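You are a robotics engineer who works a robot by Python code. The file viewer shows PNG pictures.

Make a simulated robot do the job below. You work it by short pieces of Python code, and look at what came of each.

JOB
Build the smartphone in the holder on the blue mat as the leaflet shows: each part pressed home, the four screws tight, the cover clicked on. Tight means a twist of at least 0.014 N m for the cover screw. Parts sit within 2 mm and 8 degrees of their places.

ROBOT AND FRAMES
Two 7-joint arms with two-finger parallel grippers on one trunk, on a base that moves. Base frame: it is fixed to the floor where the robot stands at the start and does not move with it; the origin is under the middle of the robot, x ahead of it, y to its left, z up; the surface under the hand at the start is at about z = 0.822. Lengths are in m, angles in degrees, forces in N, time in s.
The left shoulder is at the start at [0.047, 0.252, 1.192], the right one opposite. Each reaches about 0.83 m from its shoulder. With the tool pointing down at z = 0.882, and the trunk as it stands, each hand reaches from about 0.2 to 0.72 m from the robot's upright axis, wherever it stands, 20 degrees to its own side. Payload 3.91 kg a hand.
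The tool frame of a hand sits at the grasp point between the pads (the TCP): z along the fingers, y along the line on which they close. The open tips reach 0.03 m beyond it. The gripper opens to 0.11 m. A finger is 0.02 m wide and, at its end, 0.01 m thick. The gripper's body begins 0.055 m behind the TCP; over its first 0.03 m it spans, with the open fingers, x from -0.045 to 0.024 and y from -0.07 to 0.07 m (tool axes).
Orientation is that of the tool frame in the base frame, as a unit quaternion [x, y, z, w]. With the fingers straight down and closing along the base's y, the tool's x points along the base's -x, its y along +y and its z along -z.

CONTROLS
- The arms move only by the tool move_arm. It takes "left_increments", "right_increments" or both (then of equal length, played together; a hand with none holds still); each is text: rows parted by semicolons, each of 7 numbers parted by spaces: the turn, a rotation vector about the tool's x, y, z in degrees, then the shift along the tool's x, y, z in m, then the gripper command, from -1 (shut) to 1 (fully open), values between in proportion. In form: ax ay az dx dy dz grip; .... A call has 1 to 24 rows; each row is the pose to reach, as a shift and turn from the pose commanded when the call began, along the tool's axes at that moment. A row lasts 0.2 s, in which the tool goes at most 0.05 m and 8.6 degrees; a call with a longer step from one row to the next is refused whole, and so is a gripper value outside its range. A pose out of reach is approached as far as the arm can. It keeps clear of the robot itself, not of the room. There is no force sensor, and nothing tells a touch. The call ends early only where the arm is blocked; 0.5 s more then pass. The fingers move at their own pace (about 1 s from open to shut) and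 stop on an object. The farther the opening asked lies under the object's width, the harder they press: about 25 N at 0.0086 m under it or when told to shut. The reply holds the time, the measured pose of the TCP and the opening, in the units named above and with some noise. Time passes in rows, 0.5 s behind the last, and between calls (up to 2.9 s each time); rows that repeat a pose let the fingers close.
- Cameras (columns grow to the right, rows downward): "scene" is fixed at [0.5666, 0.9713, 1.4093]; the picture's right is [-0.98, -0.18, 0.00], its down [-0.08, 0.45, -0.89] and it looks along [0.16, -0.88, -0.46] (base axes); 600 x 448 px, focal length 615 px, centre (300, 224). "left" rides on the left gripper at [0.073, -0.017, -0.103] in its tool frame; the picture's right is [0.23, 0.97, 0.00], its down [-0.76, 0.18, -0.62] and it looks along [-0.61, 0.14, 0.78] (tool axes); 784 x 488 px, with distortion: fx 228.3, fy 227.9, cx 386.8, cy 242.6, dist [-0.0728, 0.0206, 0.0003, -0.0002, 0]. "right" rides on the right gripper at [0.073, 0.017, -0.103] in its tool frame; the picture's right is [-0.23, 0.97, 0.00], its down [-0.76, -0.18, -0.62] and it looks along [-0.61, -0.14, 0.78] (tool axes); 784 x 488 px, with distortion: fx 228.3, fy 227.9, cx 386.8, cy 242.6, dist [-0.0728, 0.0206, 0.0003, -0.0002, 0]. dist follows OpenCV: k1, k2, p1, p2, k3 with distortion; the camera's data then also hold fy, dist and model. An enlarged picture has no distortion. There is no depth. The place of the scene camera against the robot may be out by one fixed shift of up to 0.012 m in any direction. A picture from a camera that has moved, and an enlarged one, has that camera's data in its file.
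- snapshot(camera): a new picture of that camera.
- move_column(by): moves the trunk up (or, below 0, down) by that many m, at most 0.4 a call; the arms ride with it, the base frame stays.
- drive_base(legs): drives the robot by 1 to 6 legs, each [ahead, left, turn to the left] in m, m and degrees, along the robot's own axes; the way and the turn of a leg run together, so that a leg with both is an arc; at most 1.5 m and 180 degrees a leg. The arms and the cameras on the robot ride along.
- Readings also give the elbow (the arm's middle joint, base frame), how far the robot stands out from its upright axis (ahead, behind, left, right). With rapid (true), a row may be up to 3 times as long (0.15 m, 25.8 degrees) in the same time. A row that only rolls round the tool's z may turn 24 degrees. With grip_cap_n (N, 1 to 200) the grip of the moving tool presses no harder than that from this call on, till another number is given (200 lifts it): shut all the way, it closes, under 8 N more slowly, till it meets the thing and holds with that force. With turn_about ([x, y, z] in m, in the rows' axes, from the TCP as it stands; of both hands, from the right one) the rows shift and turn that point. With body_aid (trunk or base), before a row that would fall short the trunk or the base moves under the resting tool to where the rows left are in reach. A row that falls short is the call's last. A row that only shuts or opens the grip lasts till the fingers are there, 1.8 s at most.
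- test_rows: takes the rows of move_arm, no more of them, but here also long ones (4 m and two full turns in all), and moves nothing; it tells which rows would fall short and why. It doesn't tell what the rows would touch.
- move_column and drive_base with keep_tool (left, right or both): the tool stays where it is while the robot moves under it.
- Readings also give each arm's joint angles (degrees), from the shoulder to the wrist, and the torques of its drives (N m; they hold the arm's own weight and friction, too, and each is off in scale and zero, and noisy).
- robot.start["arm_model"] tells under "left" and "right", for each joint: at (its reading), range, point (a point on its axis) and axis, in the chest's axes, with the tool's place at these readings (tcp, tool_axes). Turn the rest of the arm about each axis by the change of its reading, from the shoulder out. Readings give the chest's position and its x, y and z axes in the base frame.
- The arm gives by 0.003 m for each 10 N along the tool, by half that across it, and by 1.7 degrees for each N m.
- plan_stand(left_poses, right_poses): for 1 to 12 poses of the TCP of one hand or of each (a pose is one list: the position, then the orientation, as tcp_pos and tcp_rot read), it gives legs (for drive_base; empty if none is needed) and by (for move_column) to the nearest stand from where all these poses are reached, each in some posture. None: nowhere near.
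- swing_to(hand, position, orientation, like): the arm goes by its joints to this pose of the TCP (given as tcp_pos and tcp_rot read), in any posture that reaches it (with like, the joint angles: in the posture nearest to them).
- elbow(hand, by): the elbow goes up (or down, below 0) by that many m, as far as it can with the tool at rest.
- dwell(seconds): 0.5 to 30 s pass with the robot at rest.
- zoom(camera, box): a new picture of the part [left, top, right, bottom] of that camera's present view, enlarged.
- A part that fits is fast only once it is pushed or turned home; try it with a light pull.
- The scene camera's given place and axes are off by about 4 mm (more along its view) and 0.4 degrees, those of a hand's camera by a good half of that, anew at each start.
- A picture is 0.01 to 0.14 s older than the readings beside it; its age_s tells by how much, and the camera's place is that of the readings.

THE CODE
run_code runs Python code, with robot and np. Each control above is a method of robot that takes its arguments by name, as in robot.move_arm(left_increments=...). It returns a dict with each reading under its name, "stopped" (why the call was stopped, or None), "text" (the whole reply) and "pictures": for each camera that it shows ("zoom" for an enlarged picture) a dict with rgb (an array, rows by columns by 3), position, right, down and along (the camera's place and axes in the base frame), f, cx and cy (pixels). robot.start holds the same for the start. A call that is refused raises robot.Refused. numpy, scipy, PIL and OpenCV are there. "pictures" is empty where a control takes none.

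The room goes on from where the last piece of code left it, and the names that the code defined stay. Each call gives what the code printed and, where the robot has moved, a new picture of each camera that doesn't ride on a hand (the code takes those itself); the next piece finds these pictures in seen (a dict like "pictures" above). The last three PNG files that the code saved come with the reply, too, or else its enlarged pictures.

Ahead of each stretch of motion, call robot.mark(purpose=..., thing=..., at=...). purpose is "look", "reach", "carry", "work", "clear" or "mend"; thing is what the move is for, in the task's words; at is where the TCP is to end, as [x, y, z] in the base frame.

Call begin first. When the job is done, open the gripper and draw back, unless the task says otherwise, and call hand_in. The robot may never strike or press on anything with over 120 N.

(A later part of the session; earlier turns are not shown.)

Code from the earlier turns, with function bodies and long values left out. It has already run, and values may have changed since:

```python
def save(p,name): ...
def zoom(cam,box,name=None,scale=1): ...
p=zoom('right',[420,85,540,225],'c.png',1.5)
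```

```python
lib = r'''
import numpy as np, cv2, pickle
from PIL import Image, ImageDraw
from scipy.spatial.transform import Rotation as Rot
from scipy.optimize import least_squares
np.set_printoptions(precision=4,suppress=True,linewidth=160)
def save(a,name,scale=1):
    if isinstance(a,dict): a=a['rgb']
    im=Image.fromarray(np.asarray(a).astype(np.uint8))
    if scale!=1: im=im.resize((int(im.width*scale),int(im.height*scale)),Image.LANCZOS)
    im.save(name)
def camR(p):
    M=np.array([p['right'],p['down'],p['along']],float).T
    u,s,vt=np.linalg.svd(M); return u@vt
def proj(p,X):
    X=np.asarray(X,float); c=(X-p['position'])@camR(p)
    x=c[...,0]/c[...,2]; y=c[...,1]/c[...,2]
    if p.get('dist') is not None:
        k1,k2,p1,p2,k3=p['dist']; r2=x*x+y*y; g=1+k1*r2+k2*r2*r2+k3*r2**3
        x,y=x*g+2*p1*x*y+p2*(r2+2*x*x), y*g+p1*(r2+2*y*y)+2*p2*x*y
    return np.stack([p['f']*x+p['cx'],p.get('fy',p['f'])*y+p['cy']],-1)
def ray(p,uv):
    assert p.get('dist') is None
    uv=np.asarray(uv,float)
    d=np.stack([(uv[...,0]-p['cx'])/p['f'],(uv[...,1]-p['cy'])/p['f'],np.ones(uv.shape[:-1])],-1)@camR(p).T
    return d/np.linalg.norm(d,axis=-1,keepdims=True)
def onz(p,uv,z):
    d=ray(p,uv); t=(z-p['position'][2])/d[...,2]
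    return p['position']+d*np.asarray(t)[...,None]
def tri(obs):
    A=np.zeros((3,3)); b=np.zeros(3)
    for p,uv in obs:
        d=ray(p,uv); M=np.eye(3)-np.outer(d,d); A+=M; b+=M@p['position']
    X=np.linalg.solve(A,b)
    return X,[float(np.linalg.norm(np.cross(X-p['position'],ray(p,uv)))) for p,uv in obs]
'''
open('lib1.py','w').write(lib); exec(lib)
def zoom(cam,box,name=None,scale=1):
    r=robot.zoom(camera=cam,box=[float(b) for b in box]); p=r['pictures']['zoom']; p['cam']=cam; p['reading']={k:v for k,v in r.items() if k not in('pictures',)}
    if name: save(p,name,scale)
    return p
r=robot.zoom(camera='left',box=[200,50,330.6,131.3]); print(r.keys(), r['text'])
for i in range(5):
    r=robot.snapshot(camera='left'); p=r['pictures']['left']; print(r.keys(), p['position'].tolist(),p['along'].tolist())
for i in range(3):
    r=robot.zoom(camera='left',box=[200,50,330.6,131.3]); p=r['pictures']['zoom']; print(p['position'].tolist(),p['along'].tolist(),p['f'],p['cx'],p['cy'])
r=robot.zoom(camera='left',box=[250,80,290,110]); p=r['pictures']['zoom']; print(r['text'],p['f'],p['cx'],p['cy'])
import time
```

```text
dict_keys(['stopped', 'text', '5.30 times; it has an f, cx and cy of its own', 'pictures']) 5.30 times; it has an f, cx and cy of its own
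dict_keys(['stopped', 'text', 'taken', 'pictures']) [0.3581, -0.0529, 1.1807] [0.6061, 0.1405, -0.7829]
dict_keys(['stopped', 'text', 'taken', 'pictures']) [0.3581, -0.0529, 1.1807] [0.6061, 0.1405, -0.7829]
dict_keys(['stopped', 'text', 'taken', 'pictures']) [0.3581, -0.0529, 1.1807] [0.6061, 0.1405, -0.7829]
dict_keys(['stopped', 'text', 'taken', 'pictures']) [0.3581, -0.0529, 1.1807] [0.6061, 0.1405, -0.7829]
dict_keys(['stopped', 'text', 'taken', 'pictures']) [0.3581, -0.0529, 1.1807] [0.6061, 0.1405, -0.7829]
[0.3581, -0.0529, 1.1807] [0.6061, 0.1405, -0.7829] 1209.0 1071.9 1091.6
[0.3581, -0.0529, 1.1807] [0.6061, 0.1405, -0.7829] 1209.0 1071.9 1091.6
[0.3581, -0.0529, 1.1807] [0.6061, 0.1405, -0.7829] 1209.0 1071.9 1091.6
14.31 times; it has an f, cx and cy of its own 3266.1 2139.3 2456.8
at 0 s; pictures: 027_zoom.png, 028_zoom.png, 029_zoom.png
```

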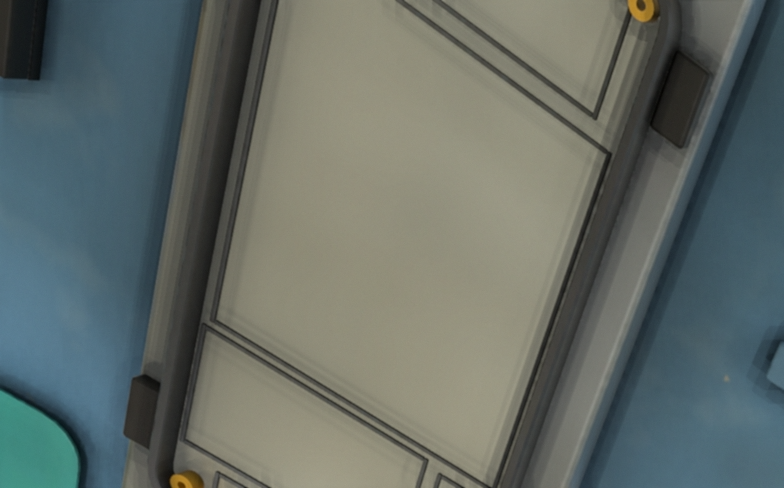

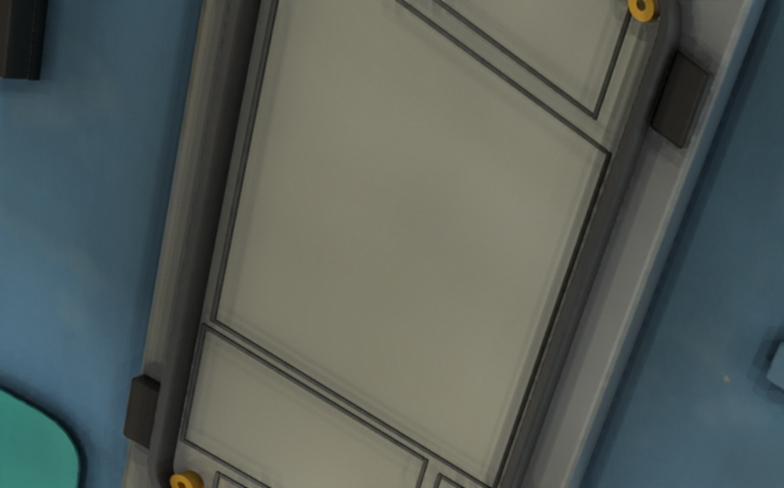

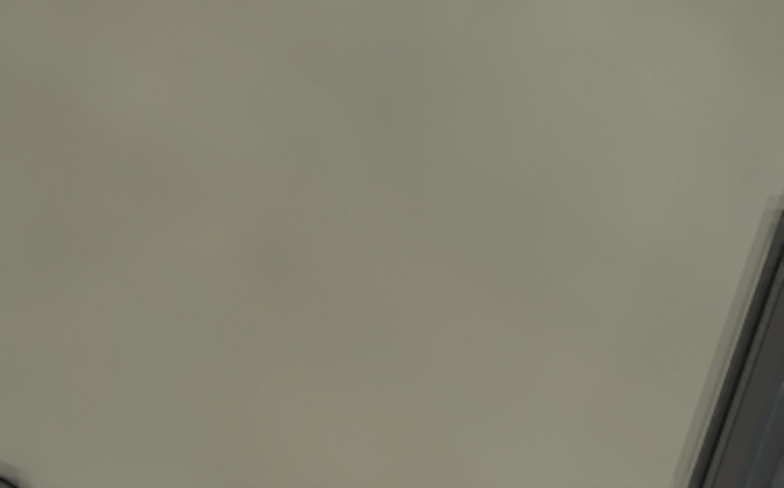

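```python
lib2 = r'''
HAND=dict(f=228.3,fy=227.9,cx=386.8,cy=242.6,dist=np.array([-0.0728,0.0206,0.0003,-0.0002,0.]))
def n2pix(cam,x,y):
    if cam=='scene': return 615.4*x+300,615.4*y+224
    k1,k2,p1,p2,k3=HAND['dist']; r2=x*x+y*y; g=1+k1*r2+k2*r2*r2
    xd,yd=x*g+2*p1*x*y+p2*(r2+2*x*x), y*g+p1*(r2+2*y*y)+2*p2*x*y
    return HAND['f']*xd+HAND['cx'],HAND['fy']*yd+HAND['cy']
def zoom(cam,box,name=None,scale=1):
    r=robot.zoom(camera=cam,box=[float(b) for b in box]); p=r['pictures']['zoom']; p['cam']=cam
    if name: save(p,name,scale)
    return p
def campose(cam):
    return robot.snapshot(camera=cam)['pictures'][cam]
def mosaic(cam,pts=None,nbox=None,mag=6,p0=None):
    """sharp undistorted picture that covers the world points pts"""
    if p0 is None: p0=campose(cam)
    f=(615.4 if cam=='scene' else 228.3)*mag
    W0,H0=(600,448) if cam=='scene' else (784,488)
    if nbox is None:
        c=(np.asarray(pts,float)-p0['position'])@camR(p0); n=c[:,:2]/c[:,2:]
        nbox=[*n.min(0),*n.max(0)]
    x0,y0,x1,y1=nbox
    W=int((x1-x0)*f)+1; H=int((y1-y0)*f)+1
    big=dict(position=p0['position'],right=p0['right'],down=p0['down'],along=p0['along'],f=f,cx=-x0*f,cy=-y0*f,cam=cam)
    acc=np.zeros((H,W,3),np.float32); wt=np.zeros((H,W),np.float32)
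    tw,th=W0*0.92,H0*0.92
    nx=int(np.ceil(W/tw)); ny=int(np.ceil(H/th))
    for j in range(ny):
        for i in range(nx):
            xc=x0+(i+.5)*W/nx/f; yc=y0+(j+.5)*H/ny/f
            hw,hh=W0/2/f,H0/2/f
            us,vs=n2pix(cam,np.array([xc-hw,xc+hw,xc,xc]),np.array([yc,yc,yc-hh,yc+hh]))
            uc,vc=n2pix(cam,xc,yc)
            k=0.93 if cam!='scene' else 1
            a=abs(us[1]-us[0])/2*k; b=abs(vs[3]-vs[2])/2*k
            box=[max(0,uc-a),max(0,vc-b),min(W0,uc+a),min(H0,vc+b)]
            if box[2]-box[0]<10 or box[3]-box[1]<10: continue
            try: p=zoom(cam,box)
            except Exception as e:
                print('zoom fail',box,e); continue
            s=f/p['f']
            M=np.array([[s,0,big['cx']-s*p['cx']+PIXO*(s-1)],[0,s,big['cy']-s*p['cy']+PIXO*(s-1)]])
            yy,xx=np.mgrid[:H0,:W0]
            w=np.minimum(np.minimum(xx,W0-1-xx),np.minimum(yy,H0-1-yy)).clip(0,30).astype(np.float32)
            im=cv2.warpAffine(p['rgb'].astype(np.float32),M,(W,H),flags=cv2.INTER_CUBIC,borderMode=cv2.BORDER_REPLICATE); w=cv2.warpAffine(w,M,(W,H))
            acc+=im*w[...,None]; wt+=w
    big['rgb']=(acc/np.maximum(wt,1e-6)[...,None]).clip(0,255).astype(np.uint8)
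    return big
PIXO=0.0
def boxpts(x0,x1,y0,y1,z0,z1=None):
    if z1 is None: z1=z0
    return np.array([[x,y,z] for x in(x0,x1) for y in (y0,y1) for z in (z0,z1)])
def ortho(p,c,half,z,res=None,grid=None,name=None,ang=0,marks=None,size=1000,gain=1.0,polys=None):
    """top view: up = +x, left = +y (turned by ang degrees); half=(hx,hy)"""
    hx,hy=(half,half) if np.isscalar(half) else half
    if res is None: res=2*max(hx,hy)/size
    H=int(round(2*hx/res)); W=int(round(2*hy/res))
    vv,uu=np.mgrid[:H,:W]; a=(H/2-vv)*res; b=(W/2-uu)*res
    ca,sa=np.cos(np.radians(ang)),np.sin(np.radians(ang))
    X=np.stack([c[0]+ca*a-sa*b,c[1]+sa*a+ca*b,np.full(a.shape,z)],-1)
    uv=proj(p,X).astype(np.float32)
    im=cv2.remap(p['rgb'],uv[...,0],uv[...,1],cv2.INTER_CUBIC)
    if gain!=1: im=(255*(im/255.)**(1/gain)).astype(np.uint8)
    raw=im.copy()
    def w2p(x,y):
        dx,dy=x-c[0],y-c[1]; return (W/2-(-sa*dx+ca*dy)/res, H/2-(ca*dx+sa*dy)/res)
    if grid:
        ov=im.copy()
        ox,oy=(c[0],c[1]) if ang==0 else (0,0)
        xs=np.arange(np.ceil((ox-hx)/grid),np.floor((ox+hx)/grid)+1)*grid; ys=np.arange(np.ceil((oy-hy)/grid),np.floor((oy+hy)/grid)+1)*grid
        for x in xs:
            v=int(round(H/2-(x-ox)/res)); cv2.line(ov,(0,v),(W,v),(255,255,0),1)
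        for y in ys:
            u=int(round(W/2-(y-oy)/res)); cv2.line(ov,(u,0),(u,H),(255,255,0),1)
        im=cv2.addWeighted(ov,0.3,im,0.7,0)
        for x in xs:
            v=int(round(H/2-(x-ox)/res)); cv2.putText(im,'%.0f'%(x*1000),(2,v-2),0,0.4,(255,255,255),1,cv2.LINE_AA)
        for y in ys:
            u=int(round(W/2-(y-oy)/res)); cv2.putText(im,'%.0f'%(y*1000),(u+2,12),0,0.4,(255,255,255),1,cv2.LINE_AA)
    for m in (marks or []):
        u,v=w2p(m[0],m[1]); cv2.drawMarker(im,(int(round(u)),int(round(v))),(255,0,255),cv2.MARKER_CROSS,12,1)
    for P in (polys or []):
        q=np.array([w2p(m[0],m[1]) for m in P]); cv2.polylines(im,[np.round(q*16).astype(np.int32)],True,(255,0,255),1,cv2.LINE_AA,4)
    if name: save(im,name)
    return im
'''
open('lib2.py','w').write(lib2); exec(lib2)
t=time.time()
MAT=boxpts(0.22,0.62,-0.56,0.14,0.82,0.83)
S0=mosaic('scene',np.vstack([MAT,[[0.42,-0.36,0.96]]])); print(time.time()-t,S0['rgb'].shape)
R0=mosaic('right',MAT); print(time.time()-t,R0['rgb'].shape)
L0=mosaic('left',nbox=[-1.9,-1.25,0.55,0.2]); print(time.time()-t,L0['rgb'].shape)
ortho(S0,(0.42,-0.21),(0.2,0.35),0.822,grid=0.02,name='a.png',size=1600)
ortho(R0,(0.42,-0.21),(0.2,0.35),0.822,grid=0.02,name='b.png',size=1600)
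ortho(L0,(0.42,-0.21),(0.2,0.35),0.822,grid=0.02,name='c.png',size=1600);
```

```text
9.386956691741943 (1213, 1576, 3)
82.05085730552673 (2474, 3955, 3)
135.258695602417 (1987, 3357, 3)
at 0 s; pictures: a.png, b.png, c.png
```

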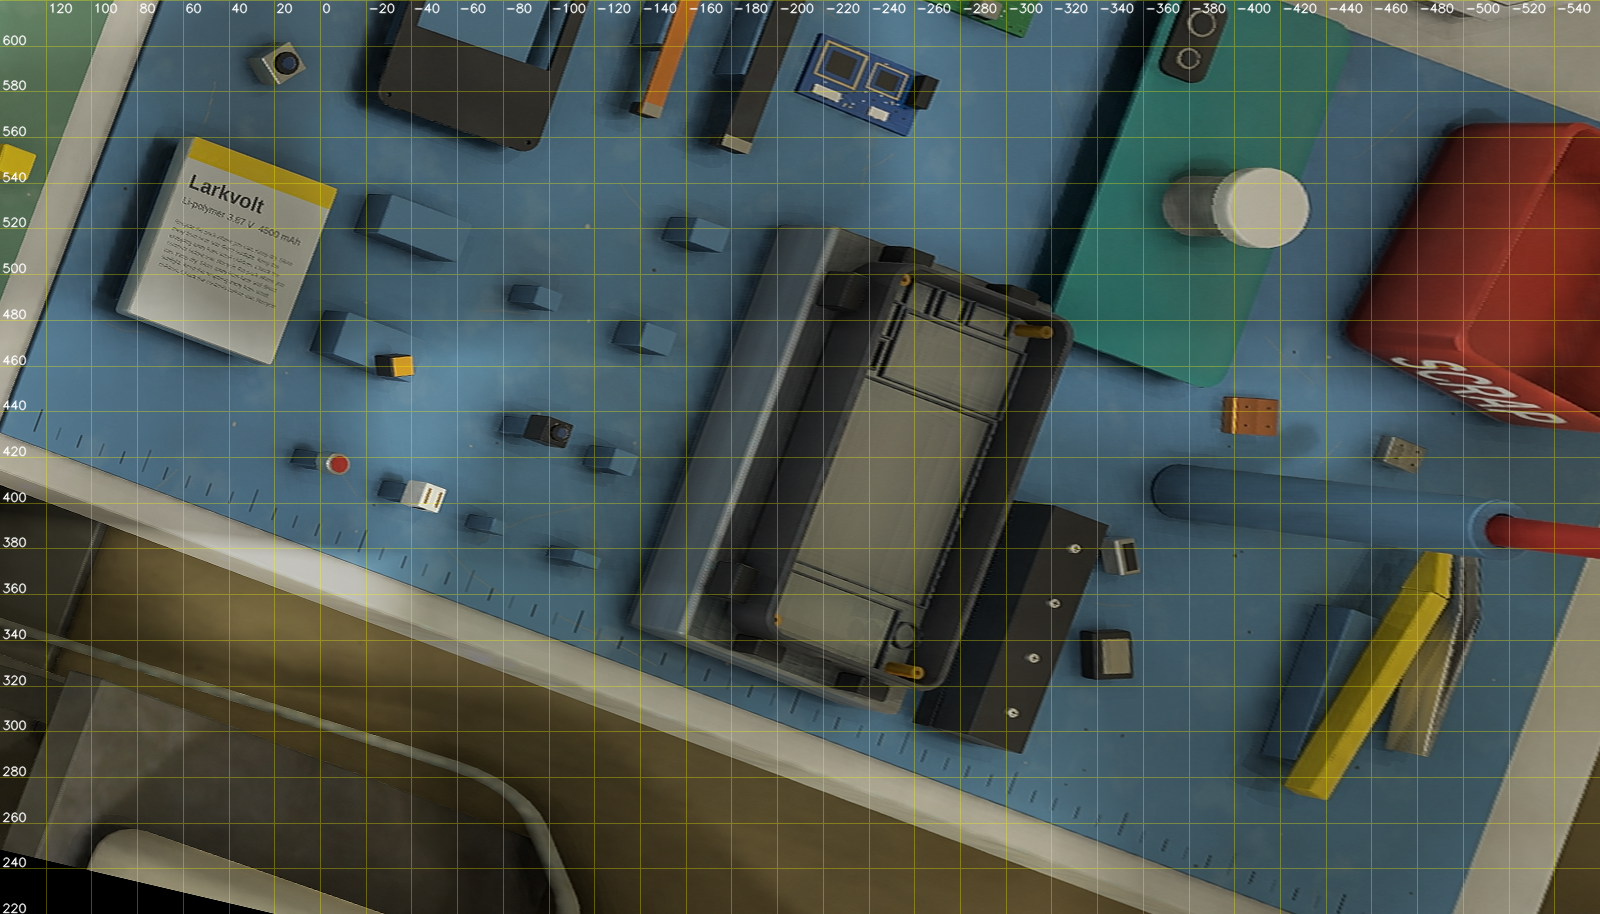

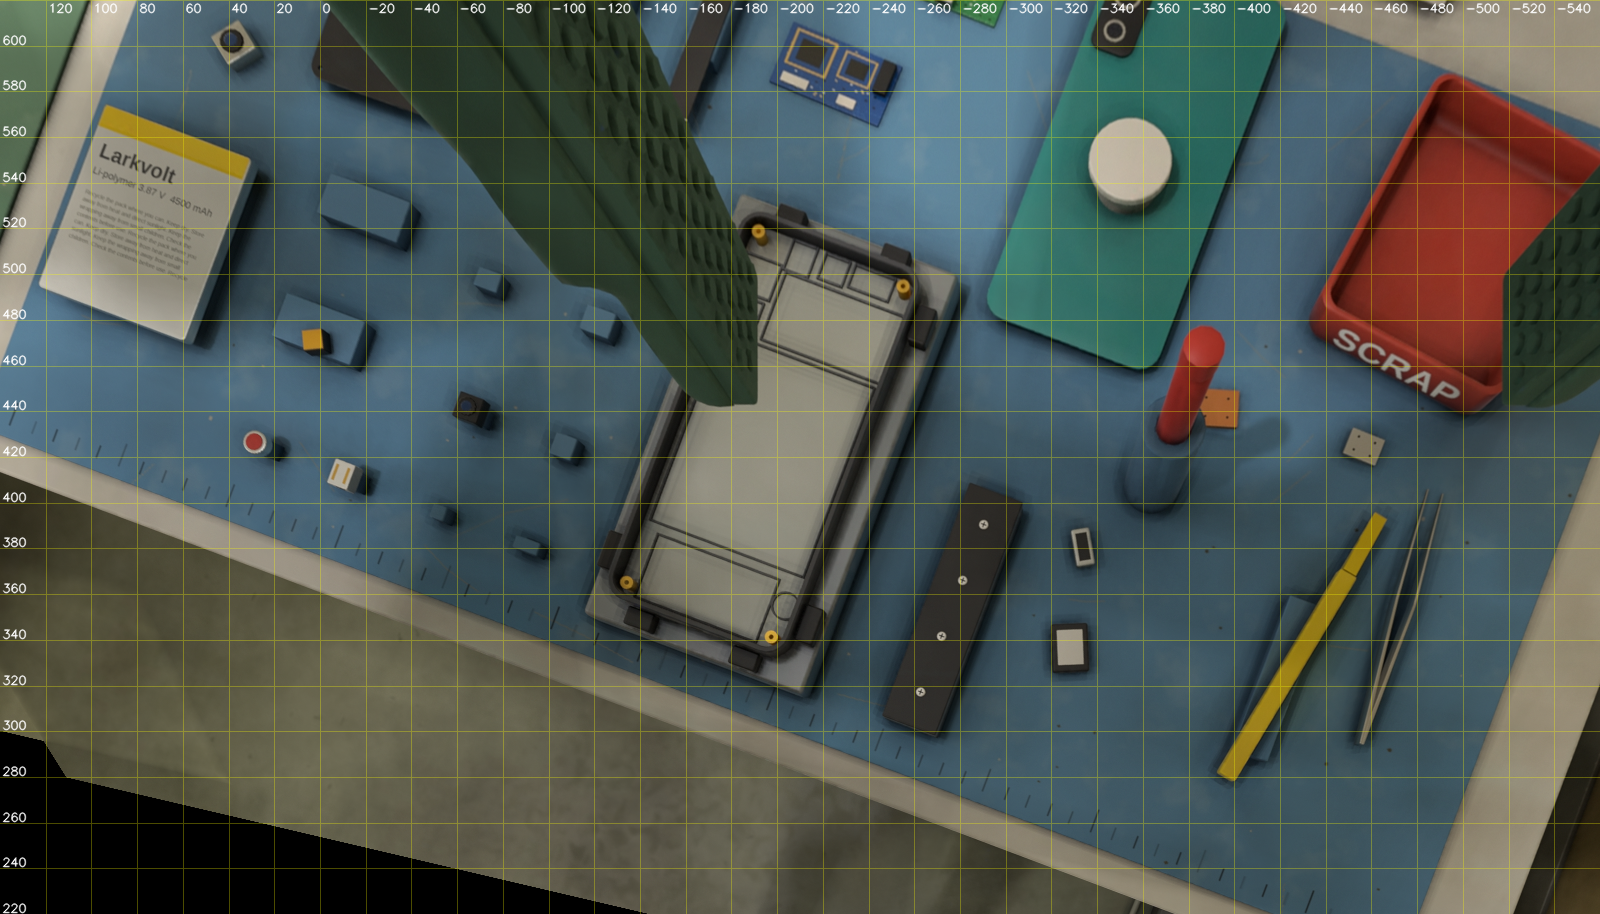

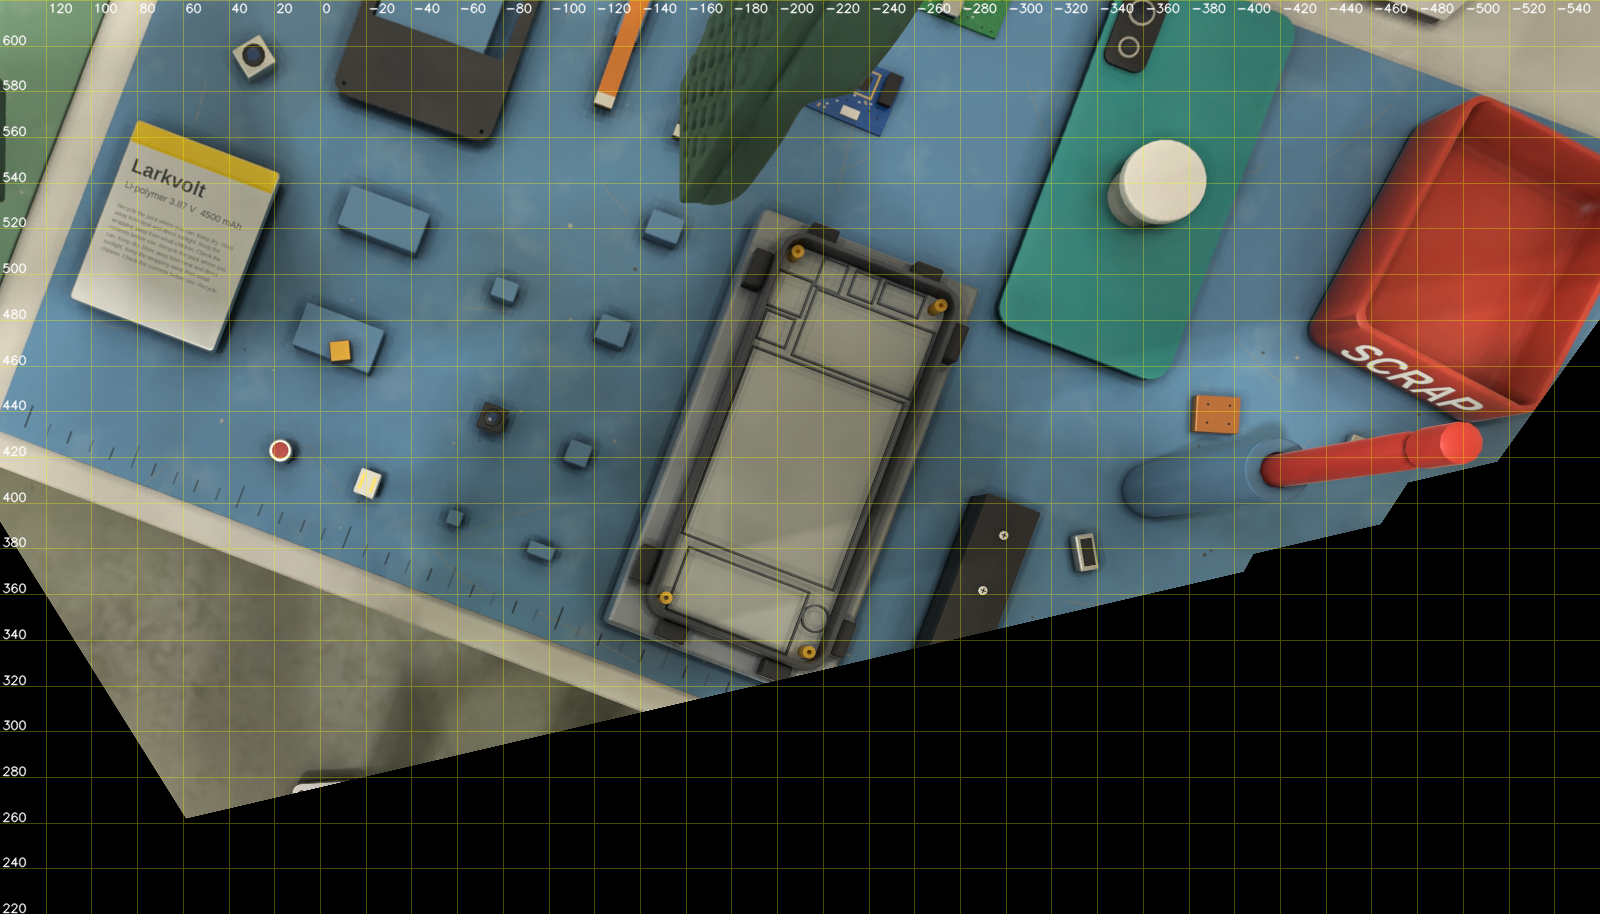

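```python
S0=mosaic('scene',np.vstack([MAT,boxpts(0.3,0.78,-0.4,0.14,0.82),[[0.42,-0.36,0.96]]]))
def o2w(u,v): return np.array([0.42+(457-v)*0.0004375,-0.21+(800-u)*0.0004375,0.822])
F={'bTL':dict(R=(758,231),L=(797,252)),
'bTR':dict(S=(1046,332),R=(903,286),L=(941,305)),
'bBL':dict(R=(626,582),L=(666,597)),
'bBR':dict(S=(917,672),R=(771,637),L=(809,652)),
's1':dict(S=(1075,548),R=(983,524),L=(1003,535)),
's2':dict(S=(1055,603),R=(962,580),L=(983,590)),
's3':dict(S=(1034,658),R=(941,636)),
's4':dict(S=(1013,713),R=(920,692)),
'motor':dict(S=(338,464),R=(254,441),L=(280,450)),
'sensor':dict(S=(402,365),R=(312,340),L=(340,350)),
'jack':dict(S=(433,497),R=(341,474),L=(367,483)),
'knob':dict(S=(1267,208),R=(1130,159),L=(1165,181)),
'speck1':dict(S=(234,424),R=(210,418),L=(221,421)),
'speck2':dict(S=(587,227),L=(570,225)),
'camS':dict(S=(287,63),R=(231,41),L=(254,55)),
'camB':dict(S=(560,433),R=(467,407),L=(492,418)),
'cu':dict(S=(1258,417),L=(1217,414)),
'ag':dict(S=(1406,454),R=(1364,446)),
'ear':dict(S=(1130,557),R=(1083,547),L=(1087,552)),
'spk':dict(S=(1116,656),R=(1070,647)),
'conn':dict(S=(878,114),R=(846,102),L=(850,113)),
'bat':dict(S=(226,194),R=(137,163),L=(168,179)),
'lens':dict(S=(1188,59),R=(1114,31),L=(1128,47)),
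'ring':dict(S=(905,634),R=(785,606),L=(815,618)),
}
CAM0=dict(S=S0,R=R0,L=L0)
tiles=[]
for k,o in F.items():
    row=[]
    for c in 'SRL':
        if c in o:
            im=ortho(CAM0[c],o2w(*o[c]),0.012 if k not in('knob','bat') else 0.022,0.822,size=130); im=im.copy(); cv2.drawMarker(im,(65,65),(255,0,255),cv2.MARKER_CROSS,8,1)
        else: im=np.zeros((130,130,3),np.uint8)
        row.append(im)
    t_=np.hstack(row); cv2.putText(t_,k,(2,12),0,0.5,(255,255,0),1); tiles.append(t_)
save(np.vstack([np.hstack(tiles[i:i+3]) for i in range(0,24,3)]),'a.png')
for k,o in F.items():
    X,e=tri([(CAM0[c],proj(CAM0[c],o2w(*o[c]))) for c in o]); print(k,X,np.round(np.array(e)*1000,1))
ortho(S0,(0.62,-0.15),(0.14,0.28),0.825,grid=0.02,name='b.png',size=1600);
```

```text
bTL [ 0.5006 -0.1987  0.8464] [1.2 1.2]
bTR [ 0.4783 -0.2577  0.848 ] [1.3 0.8 1.8]
bBL [ 0.3586 -0.1447  0.846 ] [0.1 0.1]
bBR [ 0.3363 -0.2039  0.848 ] [1.4 1.1 1.5]
s1 [ 0.3851 -0.2898  0.8387] [1.6 1.  2.1]
s2 [ 0.3619 -0.2811  0.8389] [1.6 1.  1.8]
s3 [ 0.3385 -0.2734  0.8396] [0.7 0.7]
s4 [ 0.3151 -0.2647  0.8396] [0.7 0.7]
motor [0.4205 0.0154 0.8364] [0.3 0.7 0.7]
sensor [ 0.4625 -0.0099  0.8374] [0.6 0.8 0.8]
jack [ 0.4065 -0.0218  0.8379] [0.5 0.5 0.2]
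knob [ 0.5299 -0.3503  0.8475] [1.7 1.  2.6]
speck1 [0.435  0.0432 0.826 ] [0.4 0.9 0.9]
speck2 [ 0.5204 -0.109   0.8259] [0.6 0.6]
camS [0.5916 0.0283 0.8312] [0.7 1.9 2. ]
camB [ 0.4339 -0.0745  0.8384] [0.5 0.1 0.5]
cu [ 0.4383 -0.3842  0.8321] [1.9 1.9]
ag [ 0.4225 -0.4541  0.8299] [1.1 1.1]
ear [ 0.3785 -0.3322  0.83  ] [1.9 1.1 2.3]
spk [ 0.3358 -0.3278  0.8308] [0.8 0.8]
conn [ 0.5694 -0.2307  0.8275] [1.  1.1 2.2]
bat [0.5356 0.0631 0.8366] [0.7 1.8 1.7]
lens [ 0.5928 -0.3451  0.8355] [1.5 1.1 2.6]
ring [ 0.3502 -0.2084  0.8434] [1.5 1.1 1.5]
at 0 s; pictures: a.png, b.png
```

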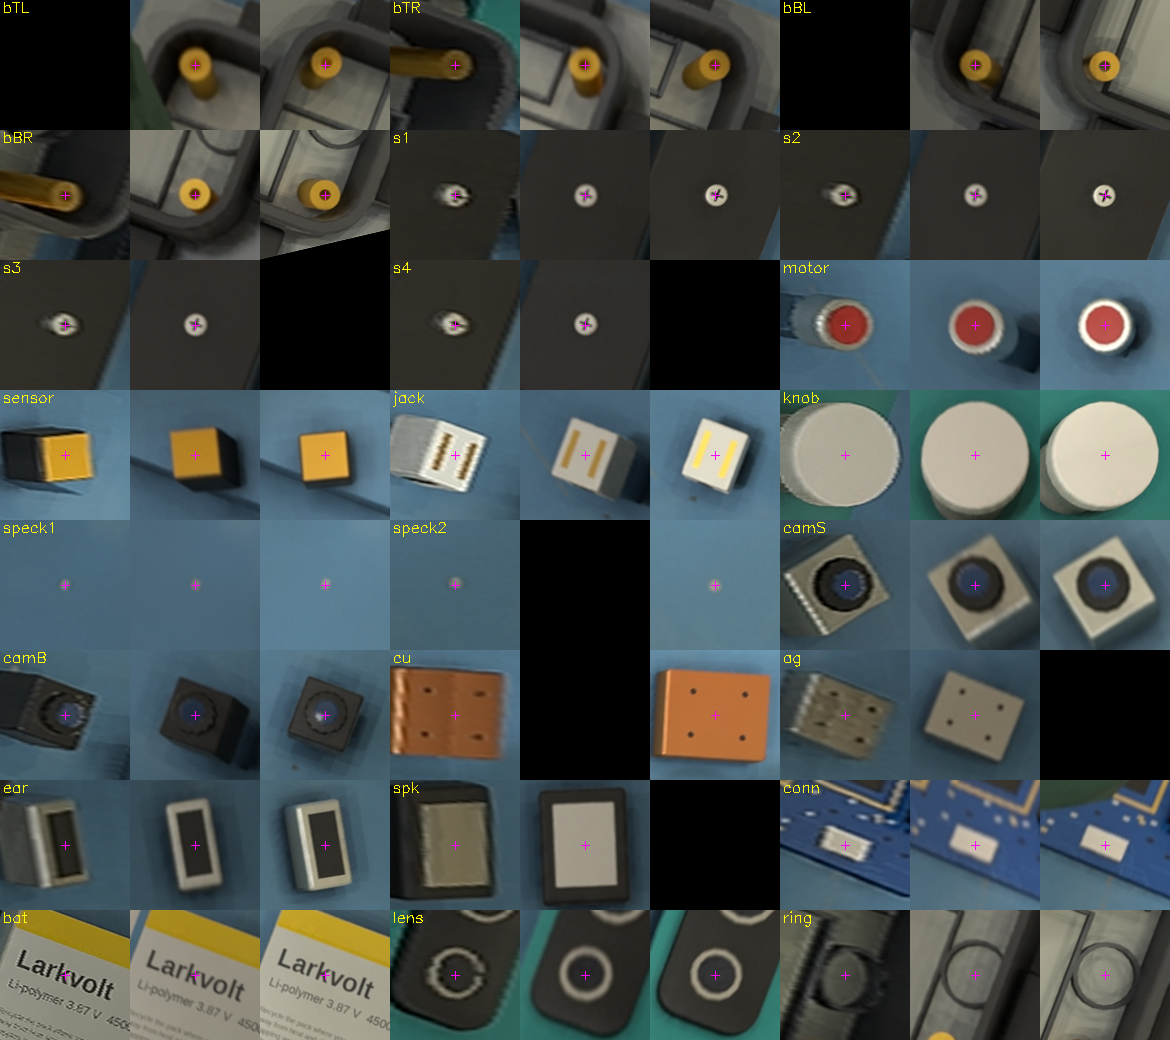

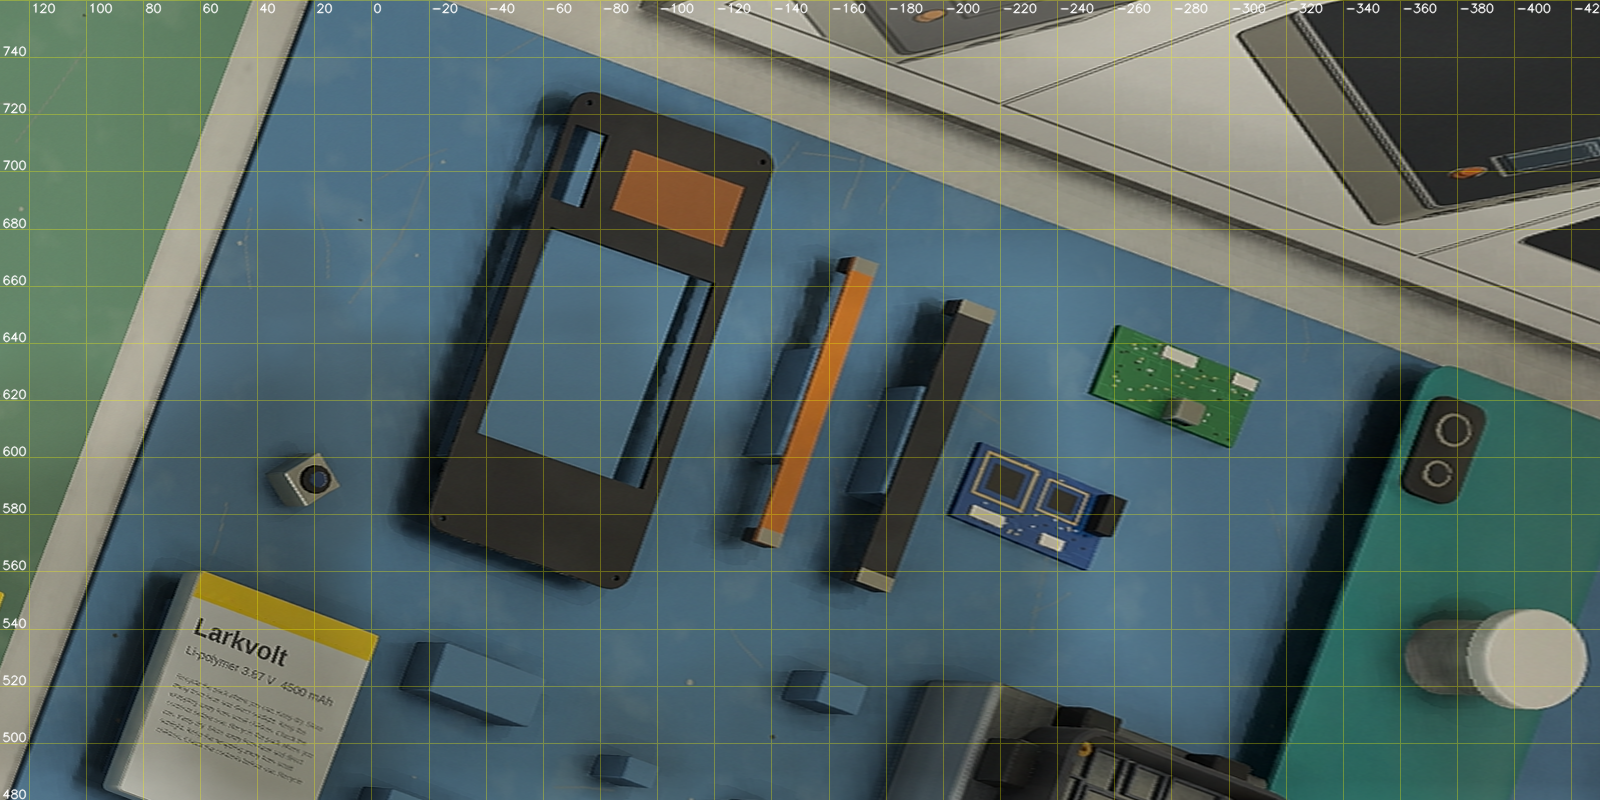

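```python
zoom('scene',[455,85,545,175],'a.png',2)
a=zoom('left',[240,160,340,230]); b=zoom('left',[440,200,540,270]); c=zoom('right',[250,200,350,270]); d=zoom('right',[455,165,555,235])
save(np.vstack([np.hstack([a['rgb'],b['rgb']]),np.hstack([c['rgb'],d['rgb']])]),'b.png')
ortho(L0,(0.419,-0.201),(0.1,0.06),0.8425,grid=0.01,name='c.png',size=1500,ang=-20.5,gain=1.3);
```

```text
at 0 s; pictures: a.png, b.png, c.png
```

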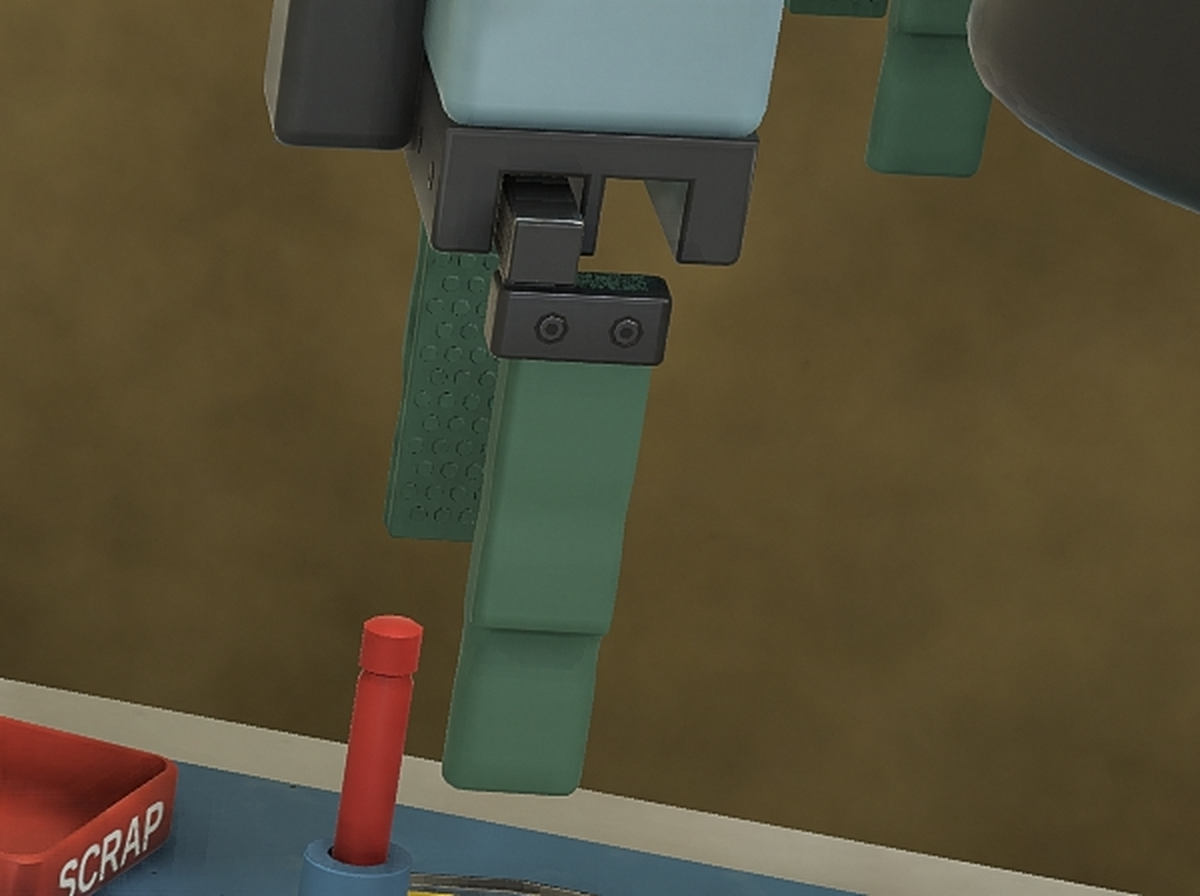

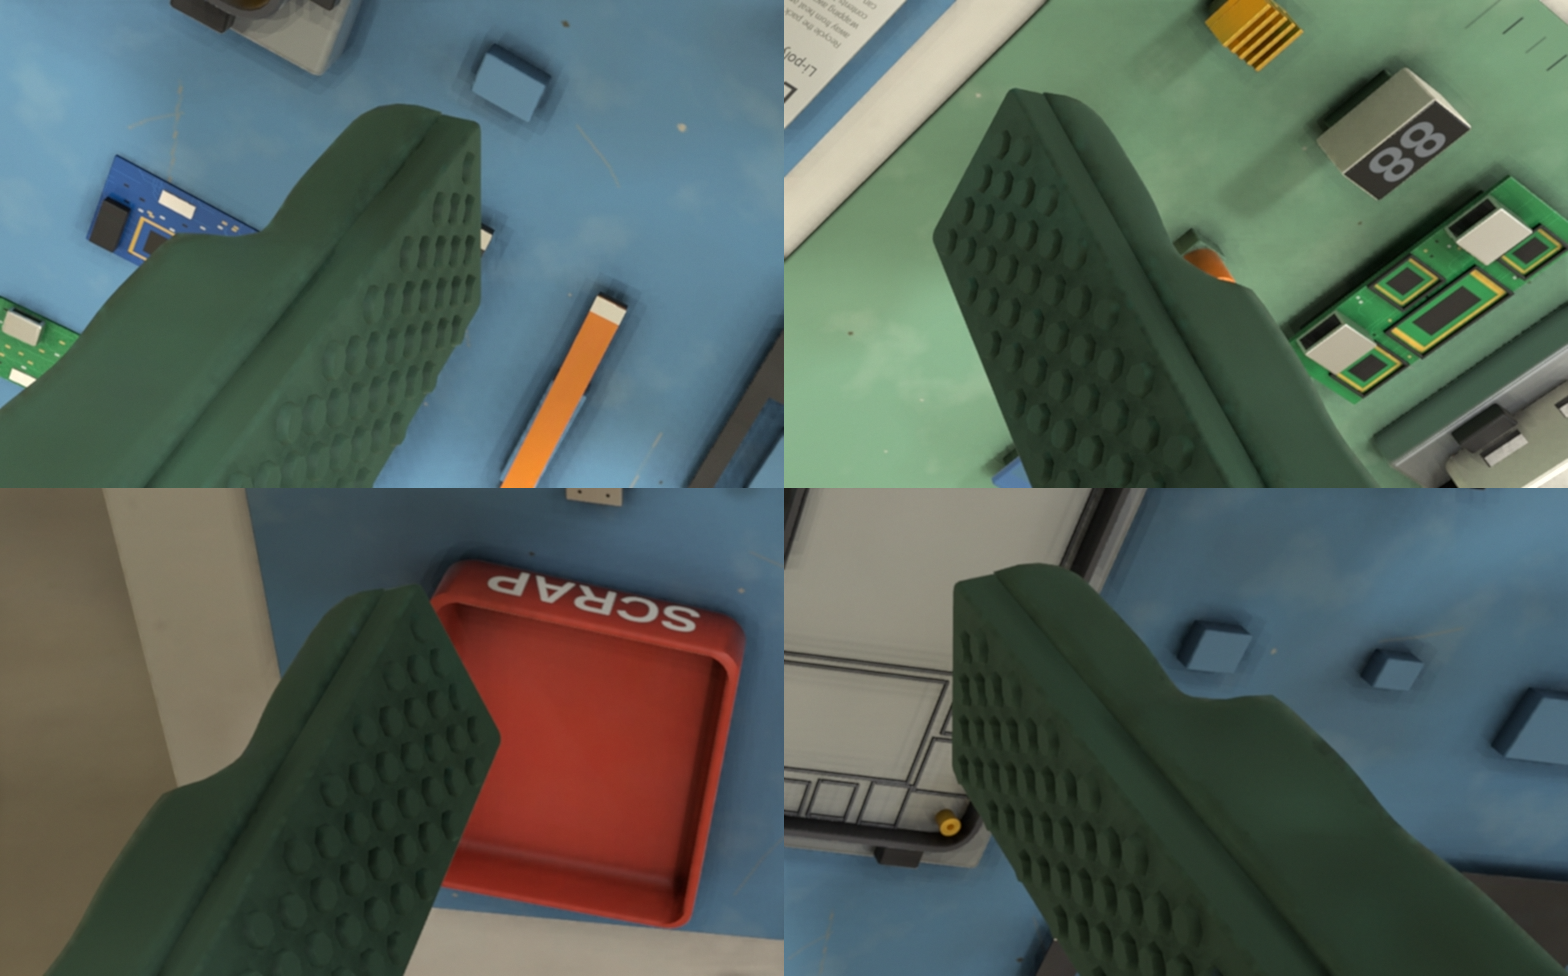

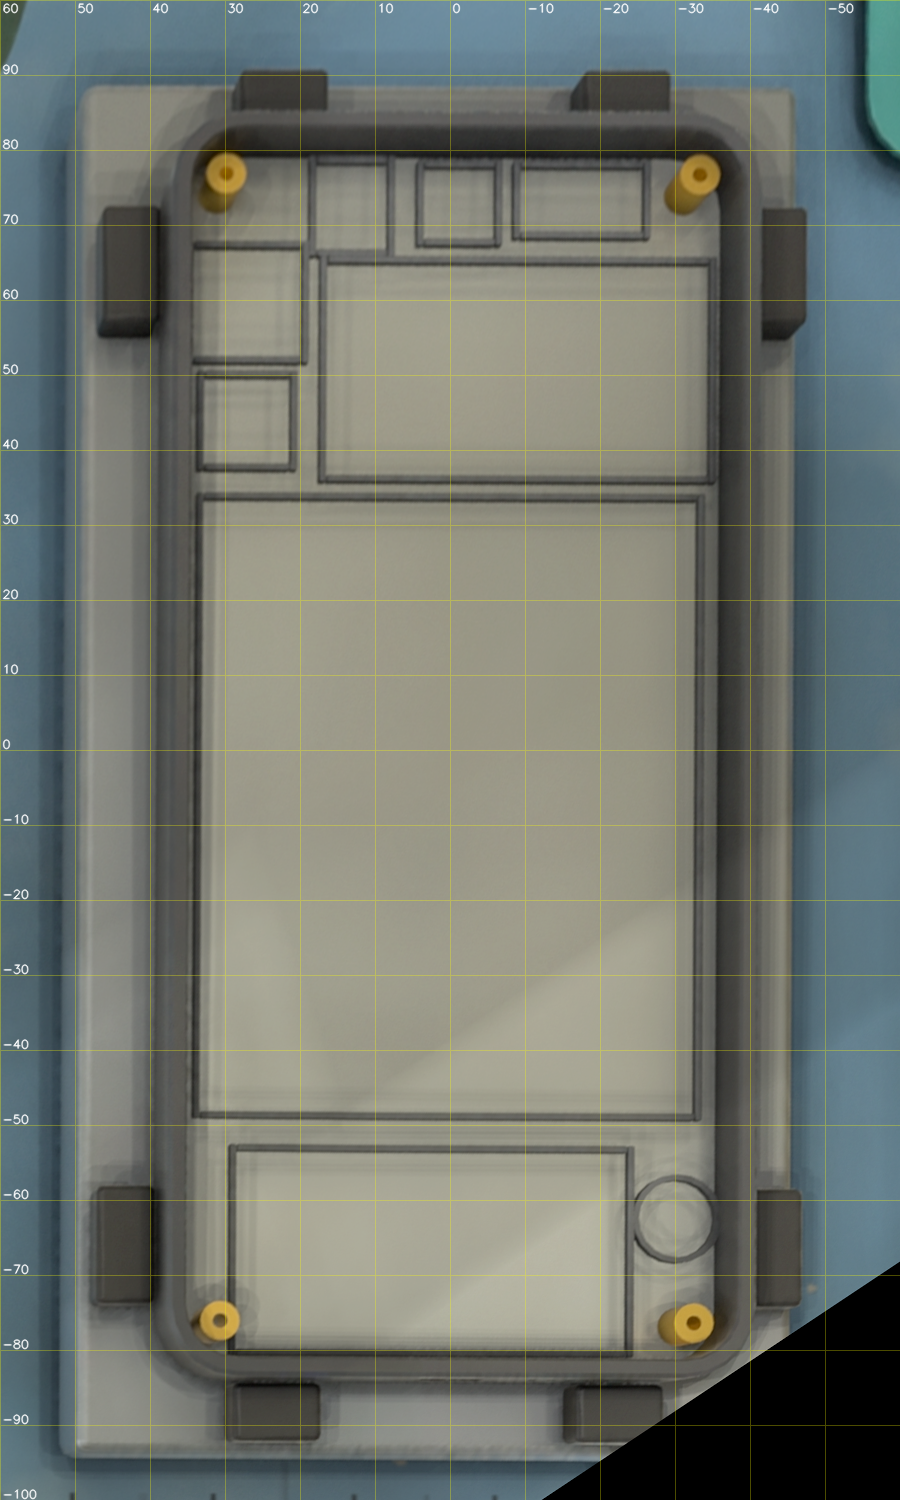

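```python
lib3=r'''
def withpose(p,pos,Rm):
    q=dict(p); q['position']=np.array(pos); q['right'],q['down'],q['along']=Rm[:,0].copy(),Rm[:,1].copy(),Rm[:,2].copy(); return q
def perturb(p,d):
    return withpose(p,p['position']+d[:3],Rot.from_rotvec(d[3:]).as_matrix()@camR(p))
def patch(p,X,half,res,ang=0):
    n=int(round(half/res)); g=np.arange(-n,n+1)*res
    a,b=np.meshgrid(-g,-g,indexing='ij')
    ca,sa=np.cos(np.radians(ang)),np.sin(np.radians(ang))
    P=np.stack([X[0]+ca*a-sa*b,X[1]+sa*a+ca*b,np.full(a.shape,X[2])],-1)
    uv=proj(p,P).astype(np.float32)
    H,W=p['rgb'].shape[:2]
    ok=(uv[...,0].min()>=0 and uv[...,1].min()>=0 and uv[...,0].max()<W and uv[...,1].max()<H)
    return cv2.remap(p['rgb'],uv[...,0],uv[...,1],cv2.INTER_CUBIC),ok
def ncc(T,I,res,mask=None):
    T=cv2.GaussianBlur(T.astype(np.float32),(0,0),1.0); I=cv2.GaussianBlur(I.astype(np.float32),(0,0),1.0)
    c=cv2.matchTemplate(I,T,cv2.TM_CCOEFF_NORMED,mask=mask) if mask is not None else cv2.matchTemplate(I,T,cv2.TM_CCOEFF_NORMED)
    c=np.nan_to_num(c,nan=-1,posinf=-1,neginf=-1)
    i,j=np.unravel_index(c.argmax(),c.shape); s=c[i,j]; di=dj=0
    if 0<i<c.shape[0]-1 and 0<j<c.shape[1]-1:
        di=0.5*(c[i-1,j]-c[i+1,j])/(c[i-1,j]-2*s+c[i+1,j]-1e-12); dj=0.5*(c[i,j-1]-c[i,j+1])/(c[i,j-1]-2*s+c[i,j+1]-1e-12)
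    else: s=-1
    m=(c.shape[0]-1)/2
    return np.array([-(i+di-m)*res,-(j+dj-m)*res,0]),float(s)
def crop(p,X,halfpx,name=None,scale=3,marks=None,lines=None,gain=1.0):
    u,v=proj(p,X); hx,hy=(halfpx,halfpx) if np.isscalar(halfpx) else halfpx
    u0,v0=int(u-hx),int(v-hy)
    M=np.array([[scale,0,-u0*scale],[0,scale,-v0*scale]],float)
    im=cv2.warpAffine(p['rgb'],M,(int(2*hx*scale),int(2*hy*scale)),flags=cv2.INTER_CUBIC)
    if gain!=1: im=(255*(im/255.)**(1/gain)).astype(np.uint8)
    q=dict(p); q['f']=p['f']*scale; q['cx']=(p['cx']-u0)*scale; q['cy']=(p['cy']-v0)*scale; q['rgb']=im.copy()
    for m in (marks if marks is not None else []):
        a,b=proj(q,m); cv2.drawMarker(im,(int(round(a)),int(round(b))),(255,0,255),cv2.MARKER_CROSS,10,1)
    for P in (lines or []):
        cv2.polylines(im,[np.round(proj(q,np.array(P))*16).astype(np.int32)],False,(255,0,255),1,cv2.LINE_AA,4)
    q['vis']=im
    if name: save(im,name)
    return q
'''
open('lib3.py','w').write(lib3); exec(lib3)
OB={k:{c:proj(CAM0[c],o2w(*o[c])) for c in o} for k,o in F.items()}
halfs=dict(bTL=.0028,bTR=.0028,bBL=.0028,bBR=.0028,s1=.003,s2=.003,s3=.003,s4=.003,motor=.004,sensor=.0042,jack=.0035,knob=.013,speck1=.003,speck2=.003,camS=.004,camB=.003,cu=.006,ag=.005,ear=.004,spk=.008,conn=.006,bat=.012,lens=.006,ring=.006)
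for k,o in OB.items():
    X,_=tri([(CAM0[c],o[c]) for c in o]); ref='L' if 'L' in o else 'R'
    T,_=patch(CAM0[ref],onz(CAM0[ref],o[ref],X[2]),halfs[k],1e-4)
    for c in o:
        if c==ref: continue
        Xc=onz(CAM0[c],o[c],X[2]); I,_=patch(CAM0[c],Xc,halfs[k]+.0015,1e-4); d,s=ncc(T,I,1e-4)
        print(k,c,np.round(d[:2]*1000,2),round(s,2),end=' | ')
        if s>0.6: o[c]=proj(CAM0[c],Xc+d)
    print()
keys=list(OB)
def res(v):
    cs={c:perturb(CAM0[c],v[6*i:6*i+6]) for i,c in enumerate('SRL')}
    r=[v[0:3]/0.007,v[3:6]/np.radians(.4),v[6:9]/.002,v[9:12]/np.radians(.23),v[12:15]/.002,v[15:18]/np.radians(.23)]
    X=v[18:].reshape(-1,3)
    for k,x in zip(keys,X):
        for c,uv in OB[k].items(): r.append((proj(cs[c],x)-uv)/0.6)
    zb=X[:4,2]; r.append((zb-zb.mean())/1e-4); zb=X[4:8,2]; r.append((zb-zb.mean())/1e-4)
    r.append([(X[keys.index('speck1'),2]-X[keys.index('speck2'),2])/1e-4])
    return np.concatenate(r)
v0=np.r_[np.zeros(18),np.array([tri([(CAM0[c],o[c]) for c in o])[0] for o in OB.values()]).ravel()]
sol=least_squares(res,v0,loss='soft_l1',x_scale=1e-3); v=sol.x
for i,c in enumerate('SRL'): print(c,v[6*i:6*i+3]*1000,np.degrees(v[6*i+3:6*i+6]))
C1={c:perturb(CAM0[c],v[6*i:6*i+6]) for i,c in enumerate('SRL')}
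P1=dict(zip(keys,v[18:].reshape(-1,3)))
for k in keys: print(k,P1[k],[np.round(proj(C1[c],P1[k])-uv,1).tolist() for c,uv in OB[k].items()])
```

```text
bTL R [-0.26  0.24] 0.9 | 
bTR S [ 0.07 -0.43] 0.86 | bTR R [ 0.13 -0.17] 0.88 | 
bBL R [ 0.18 -0.19] 0.84 | 
bBR S [-0.4  -0.14] 0.87 | bBR R [ 0.1  -0.01] 0.95 | 
s1 S [-0.11  0.14] 0.91 | s1 R [-0.05  0.12] 0.97 | 
s2 S [0.06 0.03] 0.91 | s2 R [ 0.11 -0.27] 0.98 | 
s3 S [-0.01  0.24] 0.93 | 
s4 S [-0.01  0.23] 0.92 | 
motor S [ 0.03 -0.36] 0.74 | motor R [-0.29 -0.1 ] 0.87 | 
sensor S [-0.27 -0.64] 0.71 | sensor R [ 0.53 -0.19] 0.95 | 
jack S [-0.41 -0.  ] 0.49 | jack R [0.16 0.09] 0.74 | 
knob S [-0.32 -0.43] 0.89 | knob R [-0.4  -0.11] 0.94 | 
speck1 S [-0.17  0.15] 0.96 | speck1 R [-0.14 -0.03] 0.98 | 
speck2 S [ 0.51 -0.18] 0.96 | 
camS S [-0.12 -0.57] 0.67 | camS R [-0.06 -0.81] 0.82 | 
camB S [ 0.16 -0.9 ] 0.31 | camB R [-0.08  0.28] 0.55 | 
cu S [0.13 0.99] 0.76 | 
ag S [-0.47 -0.27] 0.76 | 
ear S [-1.05  0.38] 0.88 | ear R [1.18 0.4 ] 0.93 | 
spk S [-0.07  0.23] 0.89 | 
conn S [-0.1  -0.12] 0.95 | conn R [-0.12  0.08] 0.98 | 
bat S [-0.42  0.03] 0.93 | bat R [-0.68  0.05] 0.96 | 
lens S [0.22 0.04] 0.89 | lens R [0.15 0.08] 0.96 | 
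ring S [-0.39  0.51] 0.76 | ring R [ 0.25 -0.2 ] 0.9 | 
S [3.5698 2.9701 5.4009] [ 0.3034  0.0265 -0.1407]
R [ 1.2882  1.0319 -2.4506] [-0.2327  0.2078 -0.0791]
L [-1.8114 -1.3878  1.5008] [ 0.0804 -0.1805  0.1534]
bTL [ 0.5005 -0.2001  0.8448] [[-0.0, -0.1], [0.0, 0.1]]
bTR [ 0.4787 -0.2594  0.8448] [[0.2, 0.1], [0.2, 0.3], [-0.1, -0.1]]
bBL [ 0.3582 -0.1464  0.8448] [[0.0, 0.0], [-0.0, -0.0]]
bBR [ 0.3357 -0.2052  0.8448] [[-0.4, 0.2], [-0.0, 0.1], [0.1, -0.2]]
s1 [ 0.3848 -0.2913  0.8354] [[0.2, -0.1], [-0.1, 0.1], [0.1, 0.0]]
s2 [ 0.3616 -0.2828  0.8354] [[0.2, -0.0], [-0.1, 0.1], [0.1, 0.0]]
s3 [ 0.3381 -0.2737  0.8354] [[0.2, 0.0], [0.0, 0.1]]
s4 [ 0.3146 -0.2649  0.8354] [[0.1, -0.0], [0.0, 0.0]]
motor [0.4205 0.0151 0.8325] [[-0.1, -0.0], [-0.0, 0.3], [0.2, -0.3]]
sensor [ 0.463  -0.0105  0.8338] [[-0.1, -0.1], [-0.1, -0.0], [0.2, -0.1]]
jack [ 0.4064 -0.0223  0.834 ] [[0.8, 0.2], [0.1, 0.0], [-0.3, 0.3]]
knob [ 0.5303 -0.3519  0.8443] [[-0.2, 0.3], [0.3, 0.1], [-0.2, -0.1]]
speck1 [0.4352 0.0432 0.822 ] [[-0.2, -0.2], [-0.0, -0.0], [0.2, -0.1]]
speck2 [ 0.5218 -0.1101  0.822 ] [[-0.1, 0.1], [-0.0, -0.1]]
camS [0.593  0.0279 0.8273] [[-0.0, 0.0], [0.1, 0.0], [-0.1, -0.1]]
camB [ 0.4341 -0.0754  0.8345] [[0.1, 0.3], [0.3, -0.1], [-0.5, 0.2]]
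cu [ 0.4386 -0.3914  0.8251] [[0.1, 0.1], [-0.0, 0.1]]
ag [ 0.422  -0.4552  0.8255] [[0.1, 0.1], [-0.0, 0.1]]
ear [ 0.3783 -0.3333  0.8271] [[-2.5, -0.9], [-0.0, -3.3], [0.0, 0.1]]
spk [ 0.3353 -0.3283  0.8264] [[0.0, 0.0], [-0.0, 0.0]]
conn [ 0.5703 -0.2322  0.824 ] [[-0.0, -0.1], [-0.1, -0.1], [0.1, 0.0]]
bat [0.5363 0.0633 0.8328] [[-0.1, -0.2], [-0.1, -0.2], [0.2, 0.1]]
lens [ 0.5938 -0.3468  0.8322] [[0.0, -0.1], [-0.1, -0.0], [0.1, 0.0]]
ring [ 0.3497 -0.2099  0.8399] [[0.1, -0.1], [-0.1, -0.2], [0.0, 0.1]]
at 0 s; pictures: none, as the robot has not moved
```

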